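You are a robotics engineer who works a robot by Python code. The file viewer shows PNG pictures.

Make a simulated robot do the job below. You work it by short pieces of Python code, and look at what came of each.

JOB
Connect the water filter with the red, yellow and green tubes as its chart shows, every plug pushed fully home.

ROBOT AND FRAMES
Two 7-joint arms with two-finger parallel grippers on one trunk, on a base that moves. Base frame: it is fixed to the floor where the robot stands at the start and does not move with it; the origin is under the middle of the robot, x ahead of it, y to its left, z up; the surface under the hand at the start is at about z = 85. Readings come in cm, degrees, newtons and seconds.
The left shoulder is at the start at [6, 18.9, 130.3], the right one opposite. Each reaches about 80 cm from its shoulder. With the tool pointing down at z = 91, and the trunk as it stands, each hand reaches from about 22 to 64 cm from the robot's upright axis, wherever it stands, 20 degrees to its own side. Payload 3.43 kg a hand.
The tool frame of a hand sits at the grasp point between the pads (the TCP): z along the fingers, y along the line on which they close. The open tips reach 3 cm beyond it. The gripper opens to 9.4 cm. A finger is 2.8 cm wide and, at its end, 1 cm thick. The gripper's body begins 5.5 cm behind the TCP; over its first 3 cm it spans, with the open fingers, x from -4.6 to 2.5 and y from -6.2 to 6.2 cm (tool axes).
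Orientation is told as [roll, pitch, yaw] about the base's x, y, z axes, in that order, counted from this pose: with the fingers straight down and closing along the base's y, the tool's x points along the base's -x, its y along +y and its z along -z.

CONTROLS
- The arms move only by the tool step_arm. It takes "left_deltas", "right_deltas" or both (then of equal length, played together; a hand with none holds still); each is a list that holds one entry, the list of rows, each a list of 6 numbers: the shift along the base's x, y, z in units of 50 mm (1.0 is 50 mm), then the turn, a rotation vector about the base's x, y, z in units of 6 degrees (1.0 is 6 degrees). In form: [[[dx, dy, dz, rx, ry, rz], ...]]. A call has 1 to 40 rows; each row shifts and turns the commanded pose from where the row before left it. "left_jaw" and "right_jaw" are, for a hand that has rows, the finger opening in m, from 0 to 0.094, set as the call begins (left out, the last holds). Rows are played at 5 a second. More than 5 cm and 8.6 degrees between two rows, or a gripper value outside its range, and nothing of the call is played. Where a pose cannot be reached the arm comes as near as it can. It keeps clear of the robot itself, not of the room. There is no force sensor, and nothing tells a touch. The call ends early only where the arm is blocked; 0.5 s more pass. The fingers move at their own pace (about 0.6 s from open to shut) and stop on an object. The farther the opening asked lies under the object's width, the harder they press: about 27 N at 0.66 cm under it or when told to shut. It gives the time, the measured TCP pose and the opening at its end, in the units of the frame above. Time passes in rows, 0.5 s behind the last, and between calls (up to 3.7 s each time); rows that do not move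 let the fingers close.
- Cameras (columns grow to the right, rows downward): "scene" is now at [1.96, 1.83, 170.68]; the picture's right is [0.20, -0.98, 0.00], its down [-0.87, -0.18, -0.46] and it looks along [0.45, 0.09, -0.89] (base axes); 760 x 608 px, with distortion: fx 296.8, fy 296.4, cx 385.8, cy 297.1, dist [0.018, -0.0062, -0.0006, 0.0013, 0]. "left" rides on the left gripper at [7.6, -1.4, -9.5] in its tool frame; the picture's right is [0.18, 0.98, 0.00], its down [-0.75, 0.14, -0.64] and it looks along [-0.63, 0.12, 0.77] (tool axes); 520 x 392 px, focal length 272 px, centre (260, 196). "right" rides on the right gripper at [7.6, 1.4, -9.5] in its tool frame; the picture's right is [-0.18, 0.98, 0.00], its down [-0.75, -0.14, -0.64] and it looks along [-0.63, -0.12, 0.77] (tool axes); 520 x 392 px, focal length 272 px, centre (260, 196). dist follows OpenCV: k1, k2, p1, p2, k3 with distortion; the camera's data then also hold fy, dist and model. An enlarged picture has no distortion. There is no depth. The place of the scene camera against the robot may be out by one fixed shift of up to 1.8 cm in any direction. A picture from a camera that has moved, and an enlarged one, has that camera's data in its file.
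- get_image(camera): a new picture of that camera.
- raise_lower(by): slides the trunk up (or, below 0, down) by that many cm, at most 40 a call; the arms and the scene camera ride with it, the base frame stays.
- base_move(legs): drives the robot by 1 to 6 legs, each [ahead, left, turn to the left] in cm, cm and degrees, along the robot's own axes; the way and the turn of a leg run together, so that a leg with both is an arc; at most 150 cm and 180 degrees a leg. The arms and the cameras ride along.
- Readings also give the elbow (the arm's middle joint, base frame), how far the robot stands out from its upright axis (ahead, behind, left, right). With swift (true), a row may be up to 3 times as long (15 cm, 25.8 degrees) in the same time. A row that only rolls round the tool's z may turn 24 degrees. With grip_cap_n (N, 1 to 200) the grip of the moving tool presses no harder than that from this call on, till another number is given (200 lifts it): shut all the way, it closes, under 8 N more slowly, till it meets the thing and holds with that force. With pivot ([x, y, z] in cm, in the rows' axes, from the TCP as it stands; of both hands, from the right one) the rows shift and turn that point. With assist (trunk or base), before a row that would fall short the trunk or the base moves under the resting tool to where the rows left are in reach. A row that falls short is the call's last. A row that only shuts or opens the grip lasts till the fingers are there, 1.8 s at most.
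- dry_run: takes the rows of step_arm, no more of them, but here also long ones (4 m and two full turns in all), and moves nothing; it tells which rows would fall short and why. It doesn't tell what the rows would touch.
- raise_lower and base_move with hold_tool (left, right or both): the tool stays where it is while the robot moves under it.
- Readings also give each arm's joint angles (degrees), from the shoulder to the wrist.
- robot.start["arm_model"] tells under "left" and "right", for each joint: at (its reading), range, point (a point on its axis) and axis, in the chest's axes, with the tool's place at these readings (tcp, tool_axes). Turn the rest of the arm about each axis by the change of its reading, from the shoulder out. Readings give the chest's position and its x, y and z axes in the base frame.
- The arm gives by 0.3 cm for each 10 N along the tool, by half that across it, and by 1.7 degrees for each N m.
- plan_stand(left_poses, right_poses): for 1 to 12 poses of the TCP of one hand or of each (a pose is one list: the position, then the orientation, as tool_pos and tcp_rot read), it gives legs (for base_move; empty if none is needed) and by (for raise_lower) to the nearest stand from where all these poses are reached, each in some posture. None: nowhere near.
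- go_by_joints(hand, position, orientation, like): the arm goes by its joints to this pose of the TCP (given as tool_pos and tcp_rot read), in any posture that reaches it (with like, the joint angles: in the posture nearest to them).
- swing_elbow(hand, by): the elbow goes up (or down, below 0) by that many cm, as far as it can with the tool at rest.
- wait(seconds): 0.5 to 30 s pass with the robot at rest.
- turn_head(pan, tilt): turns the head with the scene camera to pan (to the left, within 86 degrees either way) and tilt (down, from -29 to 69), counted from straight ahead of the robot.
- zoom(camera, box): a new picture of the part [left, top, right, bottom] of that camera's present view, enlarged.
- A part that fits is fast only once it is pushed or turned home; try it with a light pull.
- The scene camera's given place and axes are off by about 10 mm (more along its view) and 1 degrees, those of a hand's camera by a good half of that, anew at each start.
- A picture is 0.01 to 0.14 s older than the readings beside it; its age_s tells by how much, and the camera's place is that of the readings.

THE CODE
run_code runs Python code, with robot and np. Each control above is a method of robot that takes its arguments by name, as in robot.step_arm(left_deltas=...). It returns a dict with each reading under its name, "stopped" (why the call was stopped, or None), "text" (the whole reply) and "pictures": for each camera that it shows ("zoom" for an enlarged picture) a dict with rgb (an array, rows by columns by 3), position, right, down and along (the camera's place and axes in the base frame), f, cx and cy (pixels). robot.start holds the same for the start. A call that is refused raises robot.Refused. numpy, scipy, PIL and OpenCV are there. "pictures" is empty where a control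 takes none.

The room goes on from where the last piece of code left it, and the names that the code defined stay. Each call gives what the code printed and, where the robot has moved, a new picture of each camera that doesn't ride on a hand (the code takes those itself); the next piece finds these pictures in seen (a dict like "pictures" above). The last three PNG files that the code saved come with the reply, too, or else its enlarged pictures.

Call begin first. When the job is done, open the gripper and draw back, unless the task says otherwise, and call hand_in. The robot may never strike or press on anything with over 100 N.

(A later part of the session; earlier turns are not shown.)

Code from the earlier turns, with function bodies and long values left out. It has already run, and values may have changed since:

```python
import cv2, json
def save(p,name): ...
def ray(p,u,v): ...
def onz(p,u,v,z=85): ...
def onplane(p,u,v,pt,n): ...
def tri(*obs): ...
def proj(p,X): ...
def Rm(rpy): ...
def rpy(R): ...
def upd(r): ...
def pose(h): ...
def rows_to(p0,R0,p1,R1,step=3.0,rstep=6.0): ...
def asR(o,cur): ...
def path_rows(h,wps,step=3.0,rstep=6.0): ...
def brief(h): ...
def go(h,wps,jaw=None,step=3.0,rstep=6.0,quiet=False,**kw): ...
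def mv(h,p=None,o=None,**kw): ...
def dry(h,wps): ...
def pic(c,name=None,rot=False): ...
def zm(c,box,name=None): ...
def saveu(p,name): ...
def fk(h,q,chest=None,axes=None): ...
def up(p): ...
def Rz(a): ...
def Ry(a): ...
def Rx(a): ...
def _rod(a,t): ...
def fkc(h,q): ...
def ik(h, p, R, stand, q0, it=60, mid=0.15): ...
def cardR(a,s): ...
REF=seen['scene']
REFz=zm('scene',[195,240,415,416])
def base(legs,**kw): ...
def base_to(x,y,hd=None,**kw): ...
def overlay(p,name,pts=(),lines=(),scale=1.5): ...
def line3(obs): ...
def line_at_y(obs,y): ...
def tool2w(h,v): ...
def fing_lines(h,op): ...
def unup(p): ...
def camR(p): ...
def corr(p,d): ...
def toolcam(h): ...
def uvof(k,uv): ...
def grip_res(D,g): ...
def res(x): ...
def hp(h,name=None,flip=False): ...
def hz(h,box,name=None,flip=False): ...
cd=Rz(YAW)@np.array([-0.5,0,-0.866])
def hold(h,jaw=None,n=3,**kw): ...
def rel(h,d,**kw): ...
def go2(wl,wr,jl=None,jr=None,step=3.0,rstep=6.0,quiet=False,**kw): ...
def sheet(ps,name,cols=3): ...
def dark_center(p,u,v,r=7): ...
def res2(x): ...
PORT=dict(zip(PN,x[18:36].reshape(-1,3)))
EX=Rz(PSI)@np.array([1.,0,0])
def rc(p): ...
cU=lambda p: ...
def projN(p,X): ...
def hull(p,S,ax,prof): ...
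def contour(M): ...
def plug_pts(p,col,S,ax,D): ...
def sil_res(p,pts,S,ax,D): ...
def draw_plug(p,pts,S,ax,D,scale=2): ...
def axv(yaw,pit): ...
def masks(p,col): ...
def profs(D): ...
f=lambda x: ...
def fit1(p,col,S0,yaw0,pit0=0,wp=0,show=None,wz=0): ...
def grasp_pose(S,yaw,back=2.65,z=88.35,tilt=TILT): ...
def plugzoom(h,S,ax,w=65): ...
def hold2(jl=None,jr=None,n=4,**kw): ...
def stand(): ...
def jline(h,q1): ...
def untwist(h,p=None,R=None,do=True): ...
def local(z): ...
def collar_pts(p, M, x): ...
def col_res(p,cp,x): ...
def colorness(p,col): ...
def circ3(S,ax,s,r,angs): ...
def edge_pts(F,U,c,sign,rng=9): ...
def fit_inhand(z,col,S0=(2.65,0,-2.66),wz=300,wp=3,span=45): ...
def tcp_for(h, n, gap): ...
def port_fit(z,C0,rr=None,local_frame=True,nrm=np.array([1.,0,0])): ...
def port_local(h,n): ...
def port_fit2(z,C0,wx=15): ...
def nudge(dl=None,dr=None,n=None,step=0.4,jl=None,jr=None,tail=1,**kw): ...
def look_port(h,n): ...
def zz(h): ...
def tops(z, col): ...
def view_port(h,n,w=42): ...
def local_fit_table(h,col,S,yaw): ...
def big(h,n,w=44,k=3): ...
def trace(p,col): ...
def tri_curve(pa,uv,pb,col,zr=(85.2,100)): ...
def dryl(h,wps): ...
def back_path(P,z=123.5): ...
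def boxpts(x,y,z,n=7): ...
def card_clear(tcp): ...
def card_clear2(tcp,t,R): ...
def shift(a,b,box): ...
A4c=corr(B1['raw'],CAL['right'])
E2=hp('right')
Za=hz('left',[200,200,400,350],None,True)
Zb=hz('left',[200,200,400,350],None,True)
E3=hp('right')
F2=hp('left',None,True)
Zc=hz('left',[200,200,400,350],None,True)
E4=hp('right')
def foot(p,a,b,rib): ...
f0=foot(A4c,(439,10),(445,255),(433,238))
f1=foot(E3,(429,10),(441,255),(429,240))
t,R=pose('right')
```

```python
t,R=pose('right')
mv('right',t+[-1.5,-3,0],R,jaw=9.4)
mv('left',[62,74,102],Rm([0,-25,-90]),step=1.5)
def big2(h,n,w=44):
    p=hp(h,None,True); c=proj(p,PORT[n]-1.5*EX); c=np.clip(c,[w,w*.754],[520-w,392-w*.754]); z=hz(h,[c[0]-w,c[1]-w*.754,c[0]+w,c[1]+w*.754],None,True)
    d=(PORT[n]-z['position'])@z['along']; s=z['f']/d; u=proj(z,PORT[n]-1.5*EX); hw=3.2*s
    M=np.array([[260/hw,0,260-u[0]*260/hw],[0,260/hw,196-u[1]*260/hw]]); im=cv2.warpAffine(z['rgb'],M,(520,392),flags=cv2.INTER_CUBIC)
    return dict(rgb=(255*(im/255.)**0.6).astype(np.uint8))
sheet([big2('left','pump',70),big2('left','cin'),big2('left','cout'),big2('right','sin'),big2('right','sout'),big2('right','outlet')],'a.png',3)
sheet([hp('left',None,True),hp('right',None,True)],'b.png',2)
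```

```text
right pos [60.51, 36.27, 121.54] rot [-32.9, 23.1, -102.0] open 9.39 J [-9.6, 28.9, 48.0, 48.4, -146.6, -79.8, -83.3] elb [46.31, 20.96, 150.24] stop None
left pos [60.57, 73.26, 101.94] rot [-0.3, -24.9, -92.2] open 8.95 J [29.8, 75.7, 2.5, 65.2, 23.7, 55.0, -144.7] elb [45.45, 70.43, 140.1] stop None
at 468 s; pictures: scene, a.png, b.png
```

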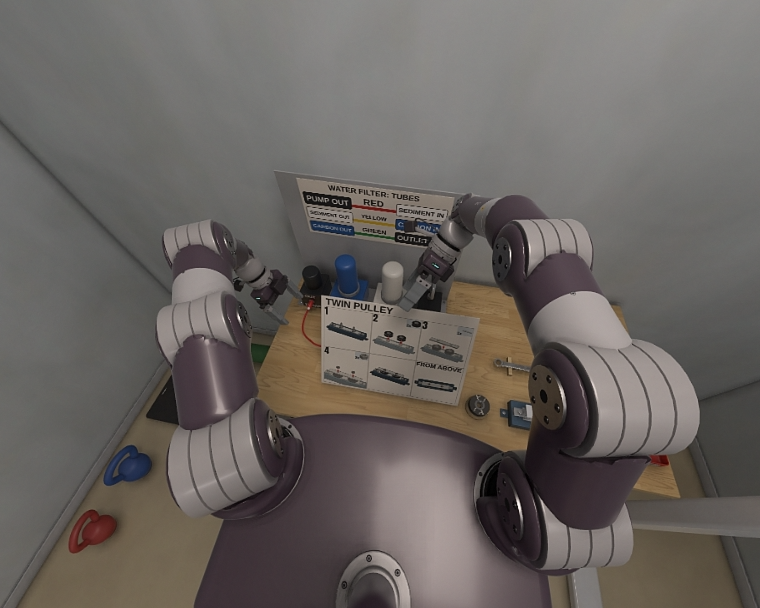

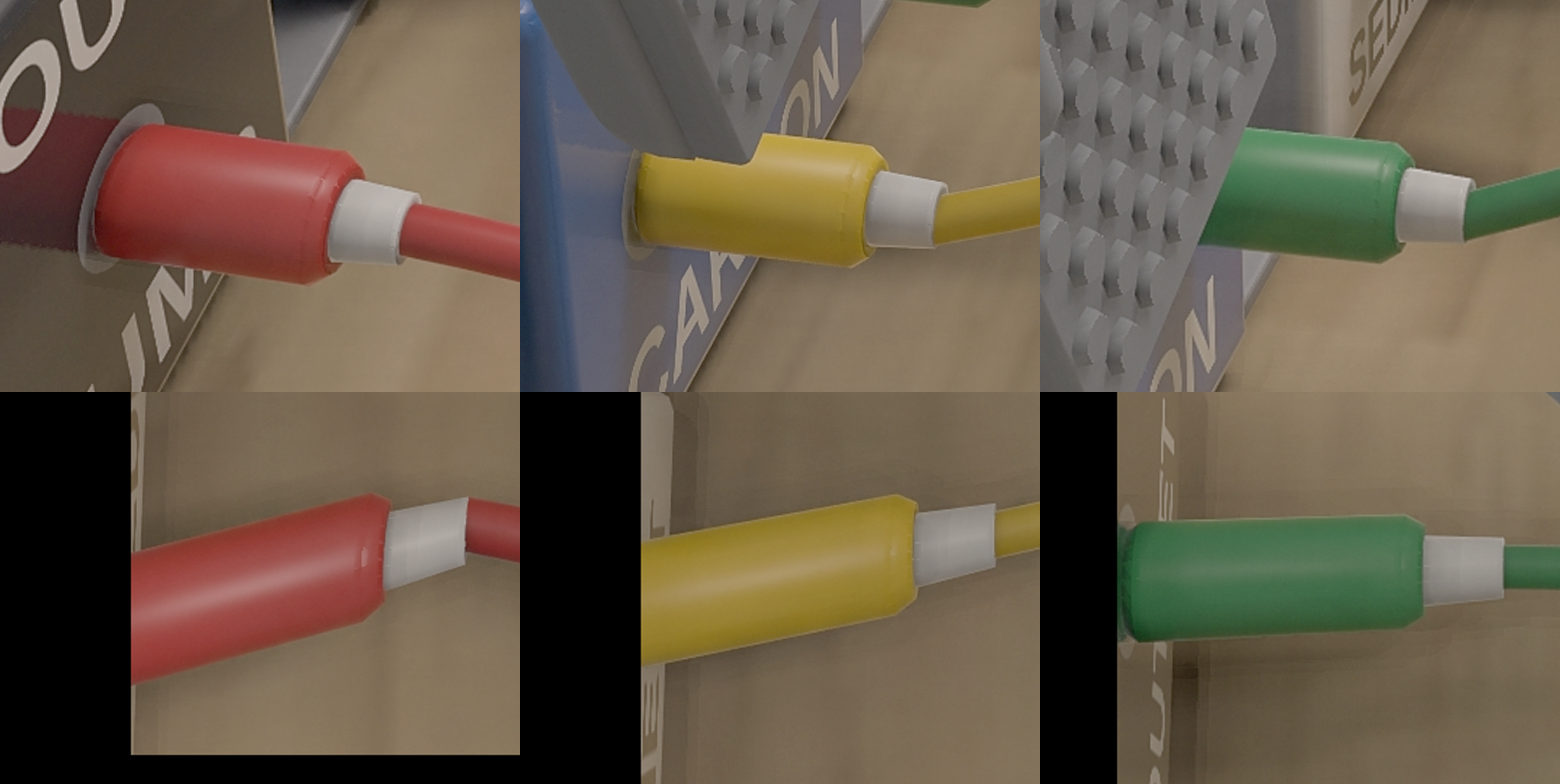

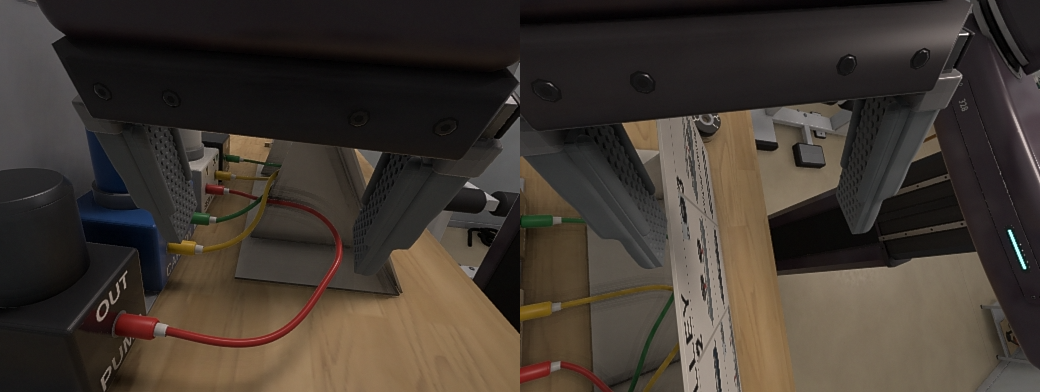

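```python
hold('left',jaw=1.5,n=4)
sheet([big2('left',n) for n in('cin','cout','sin','sout','outlet')]+[hp('left',None,True)],'a.png',3)
```

```text
left pos [60.51, 73.16, 102.1] rot [0.1, -24.9, -92.5] open 1.56 J [29.9, 75.4, 2.9, 65.2, 24.1, 54.8, -145.3] elb [45.32, 70.83, 140.27] stop None
at 474 s; pictures: scene, a.png
```

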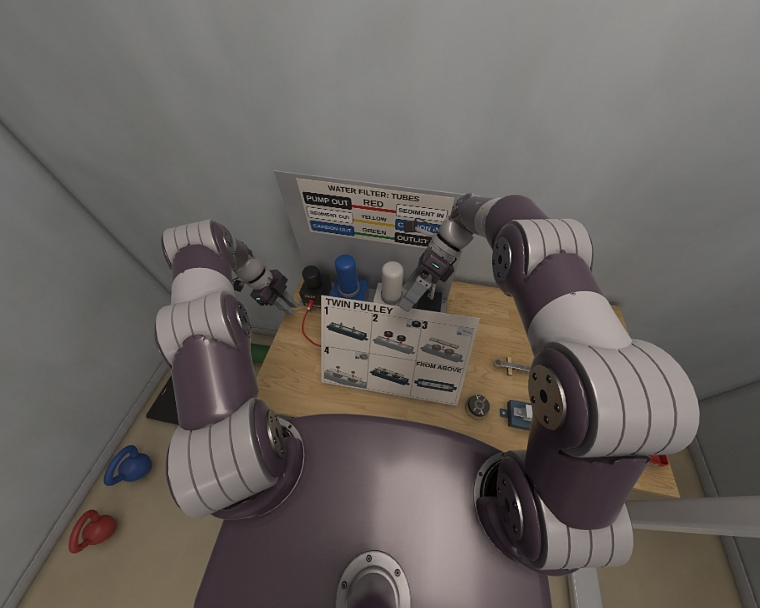

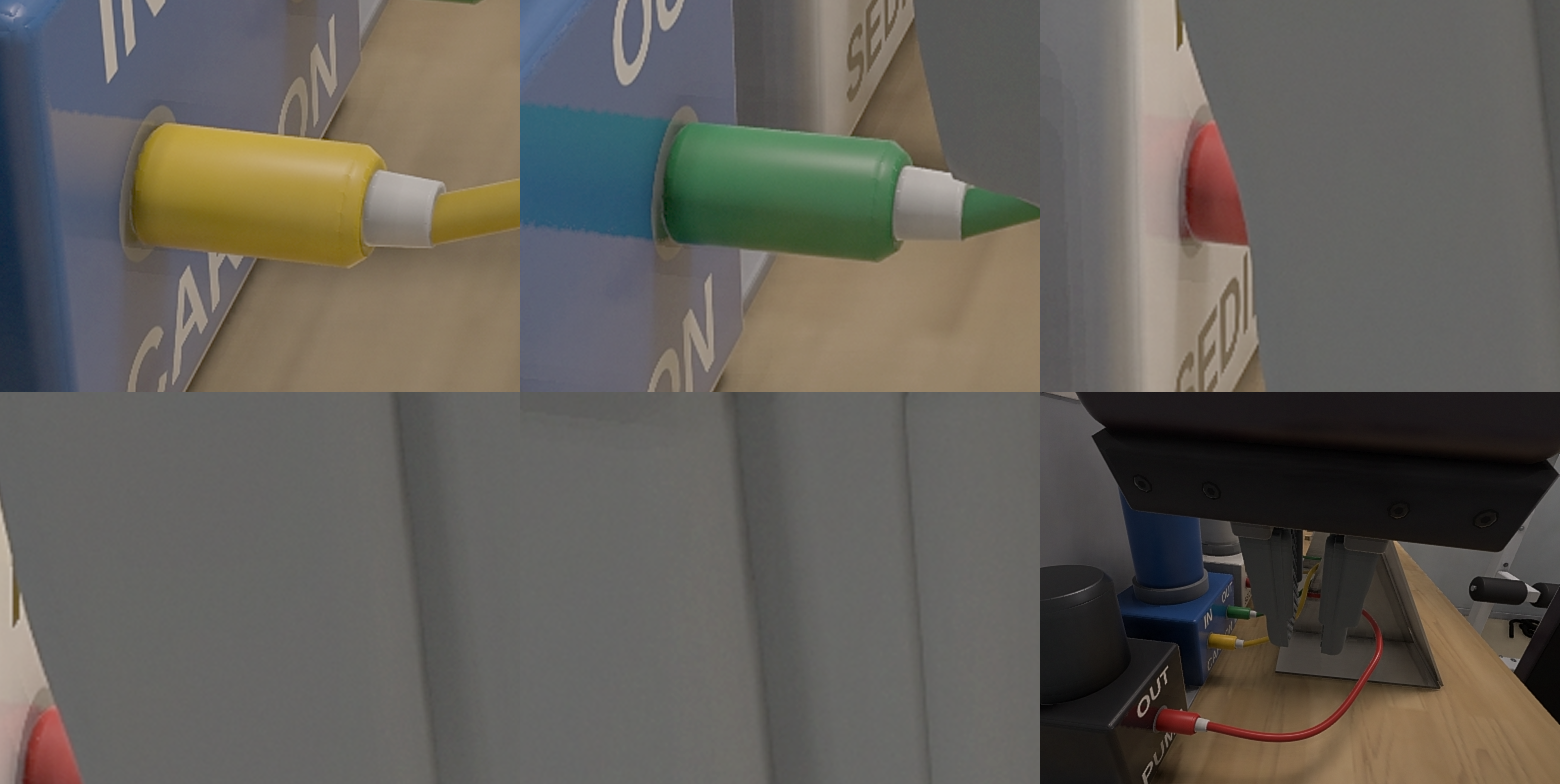

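```python
hold('left',jaw=9.4,n=4)
ims=[big2('left',n) for n in('sin','sout','outlet')]
sheet(ims,'a.png',3)
Zd=hz('left',[200,200,420,366],None,True)
go('left',[([57,78,110],Rm([0,-15,-80])),([42,80,116],[0,-5,-20]),([30,82,118],[0,0,20])],step=2.5)
t,R=pose('right'); mv('right',[52,22,126],R,step=2)
base_to(0,20,2.6)
upd(robot.wait(seconds=20))
brief('left'); brief('right')
```

```text
left pos [60.65, 73.19, 101.88] rot [-0.2, -24.8, -92.3] open 9.38 J [29.8, 75.8, 2.7, 64.8, 23.8, 55.0, -144.8] elb [45.28, 70.71, 140.2] stop None
left pos [29.95, 82.0, 118.14] rot [0.0, 0.1, 20.0] open 9.38 J [65.1, 22.7, 13.1, 122.9, -0.3, 21.3, -50.5] elb [25.73, 69.51, 162.74] stop None
right pos [51.83, 22.16, 126.14] rot [-32.8, 23.0, -102.0] open 9.39 J [8.1, -0.5, 60.1, 71.9, -155.1, -81.1, -98.4] elb [38.78, 13.84, 157.39] stop None
base [0.52, 20.16, 2.9] stop None
left pos [17.19, 68.32, 118.18] rot [0.2, 0.1, 17.1] open 9.38 J [65.1, 21.4, 12.9, 122.9, -0.3, 22.8, -50.6] elb [11.86, 55.57, 162.3] stop None
right pos [35.92, 7.37, 126.03] rot [-32.8, 23.0, -104.7] open 9.39 J [8.2, -0.5, 60.2, 71.9, -155.2, -81.1, -98.5] elb [22.38, 0.21, 157.32] stop None
at 505 s; pictures: scene, a.png
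```

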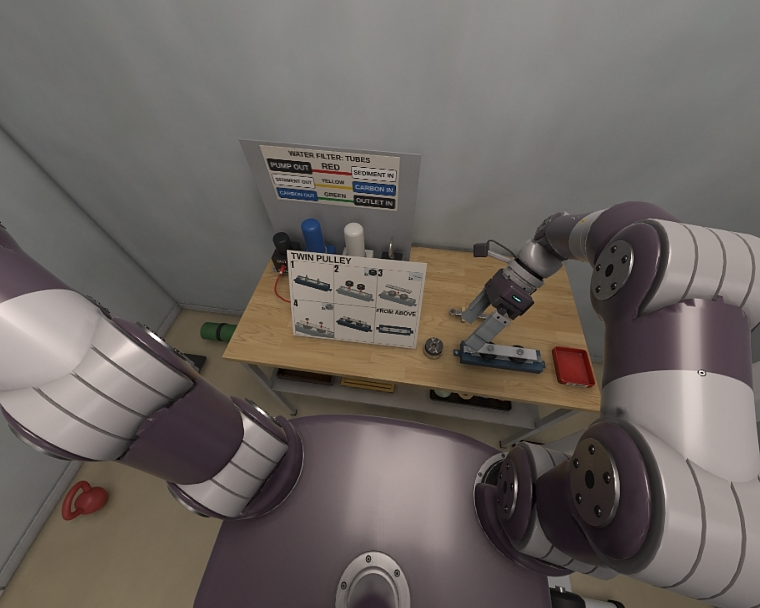

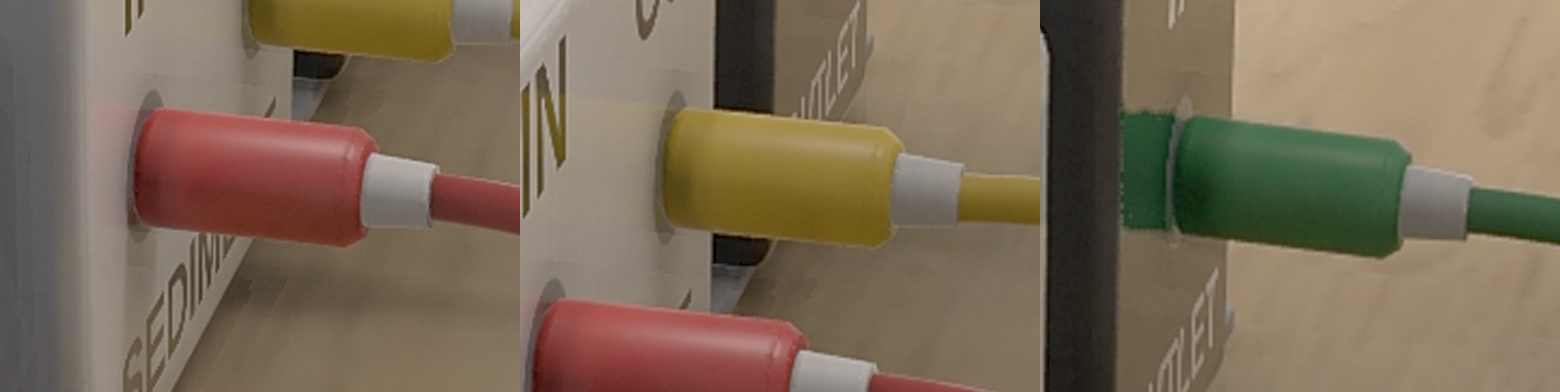

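```python
Zf=zm('scene',[215,210,445,390],'a.png'); save(REFz,'b.png')
Sf=pic('scene')
for n,a,b,z in(('card bottom left',(279,360),(294,335),85.3),('card bottom right',(386,390),(416,348),85.3),('pulley',(403,400),(434,345),88),('tray',(548,446),(574,367),87),('table corner',(207,381),(223,357),85)):
    print(n,onz(REF,*a,z),onz(Sf,*b,z),(onz(Sf,*b,z)-onz(REF,*a,z)))
```

```text
card bottom left [48.6  62.93 85.3 ] [45.14 62.14 85.3 ] [-3.47 -0.79  0.  ]
card bottom right [51.03 20.93 85.3 ] [48.2  19.64 85.3 ] [-2.83 -1.29  0.  ]
pulley [48.31 13.98 88.  ] [49.1  13.98 88.  ] [ 0.79 -0.    0.  ]
tray [ 50.09 -30.67  87.  ] [ 50.34 -30.52  87.  ] [0.25 0.15 0.  ]
table corner [32.57 82.03 85.  ] [33.06 82.5  85.  ] [ 0.48  0.46 -0.  ]
at 505 s; pictures: a.png, b.png
```

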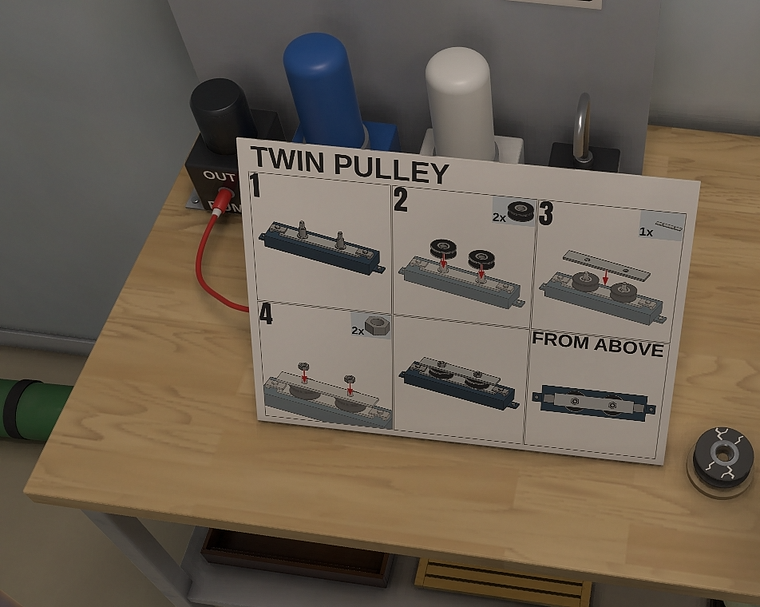

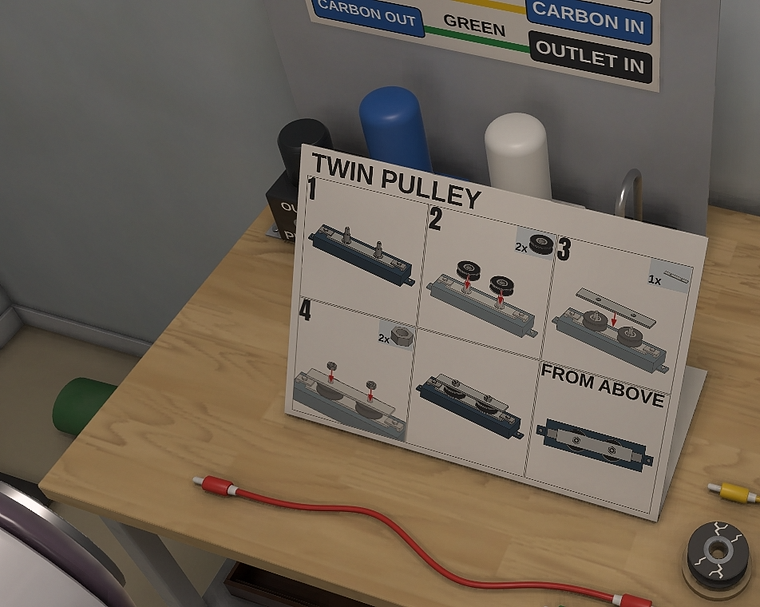

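Request:
hand_in()

```text
Handed in.
```

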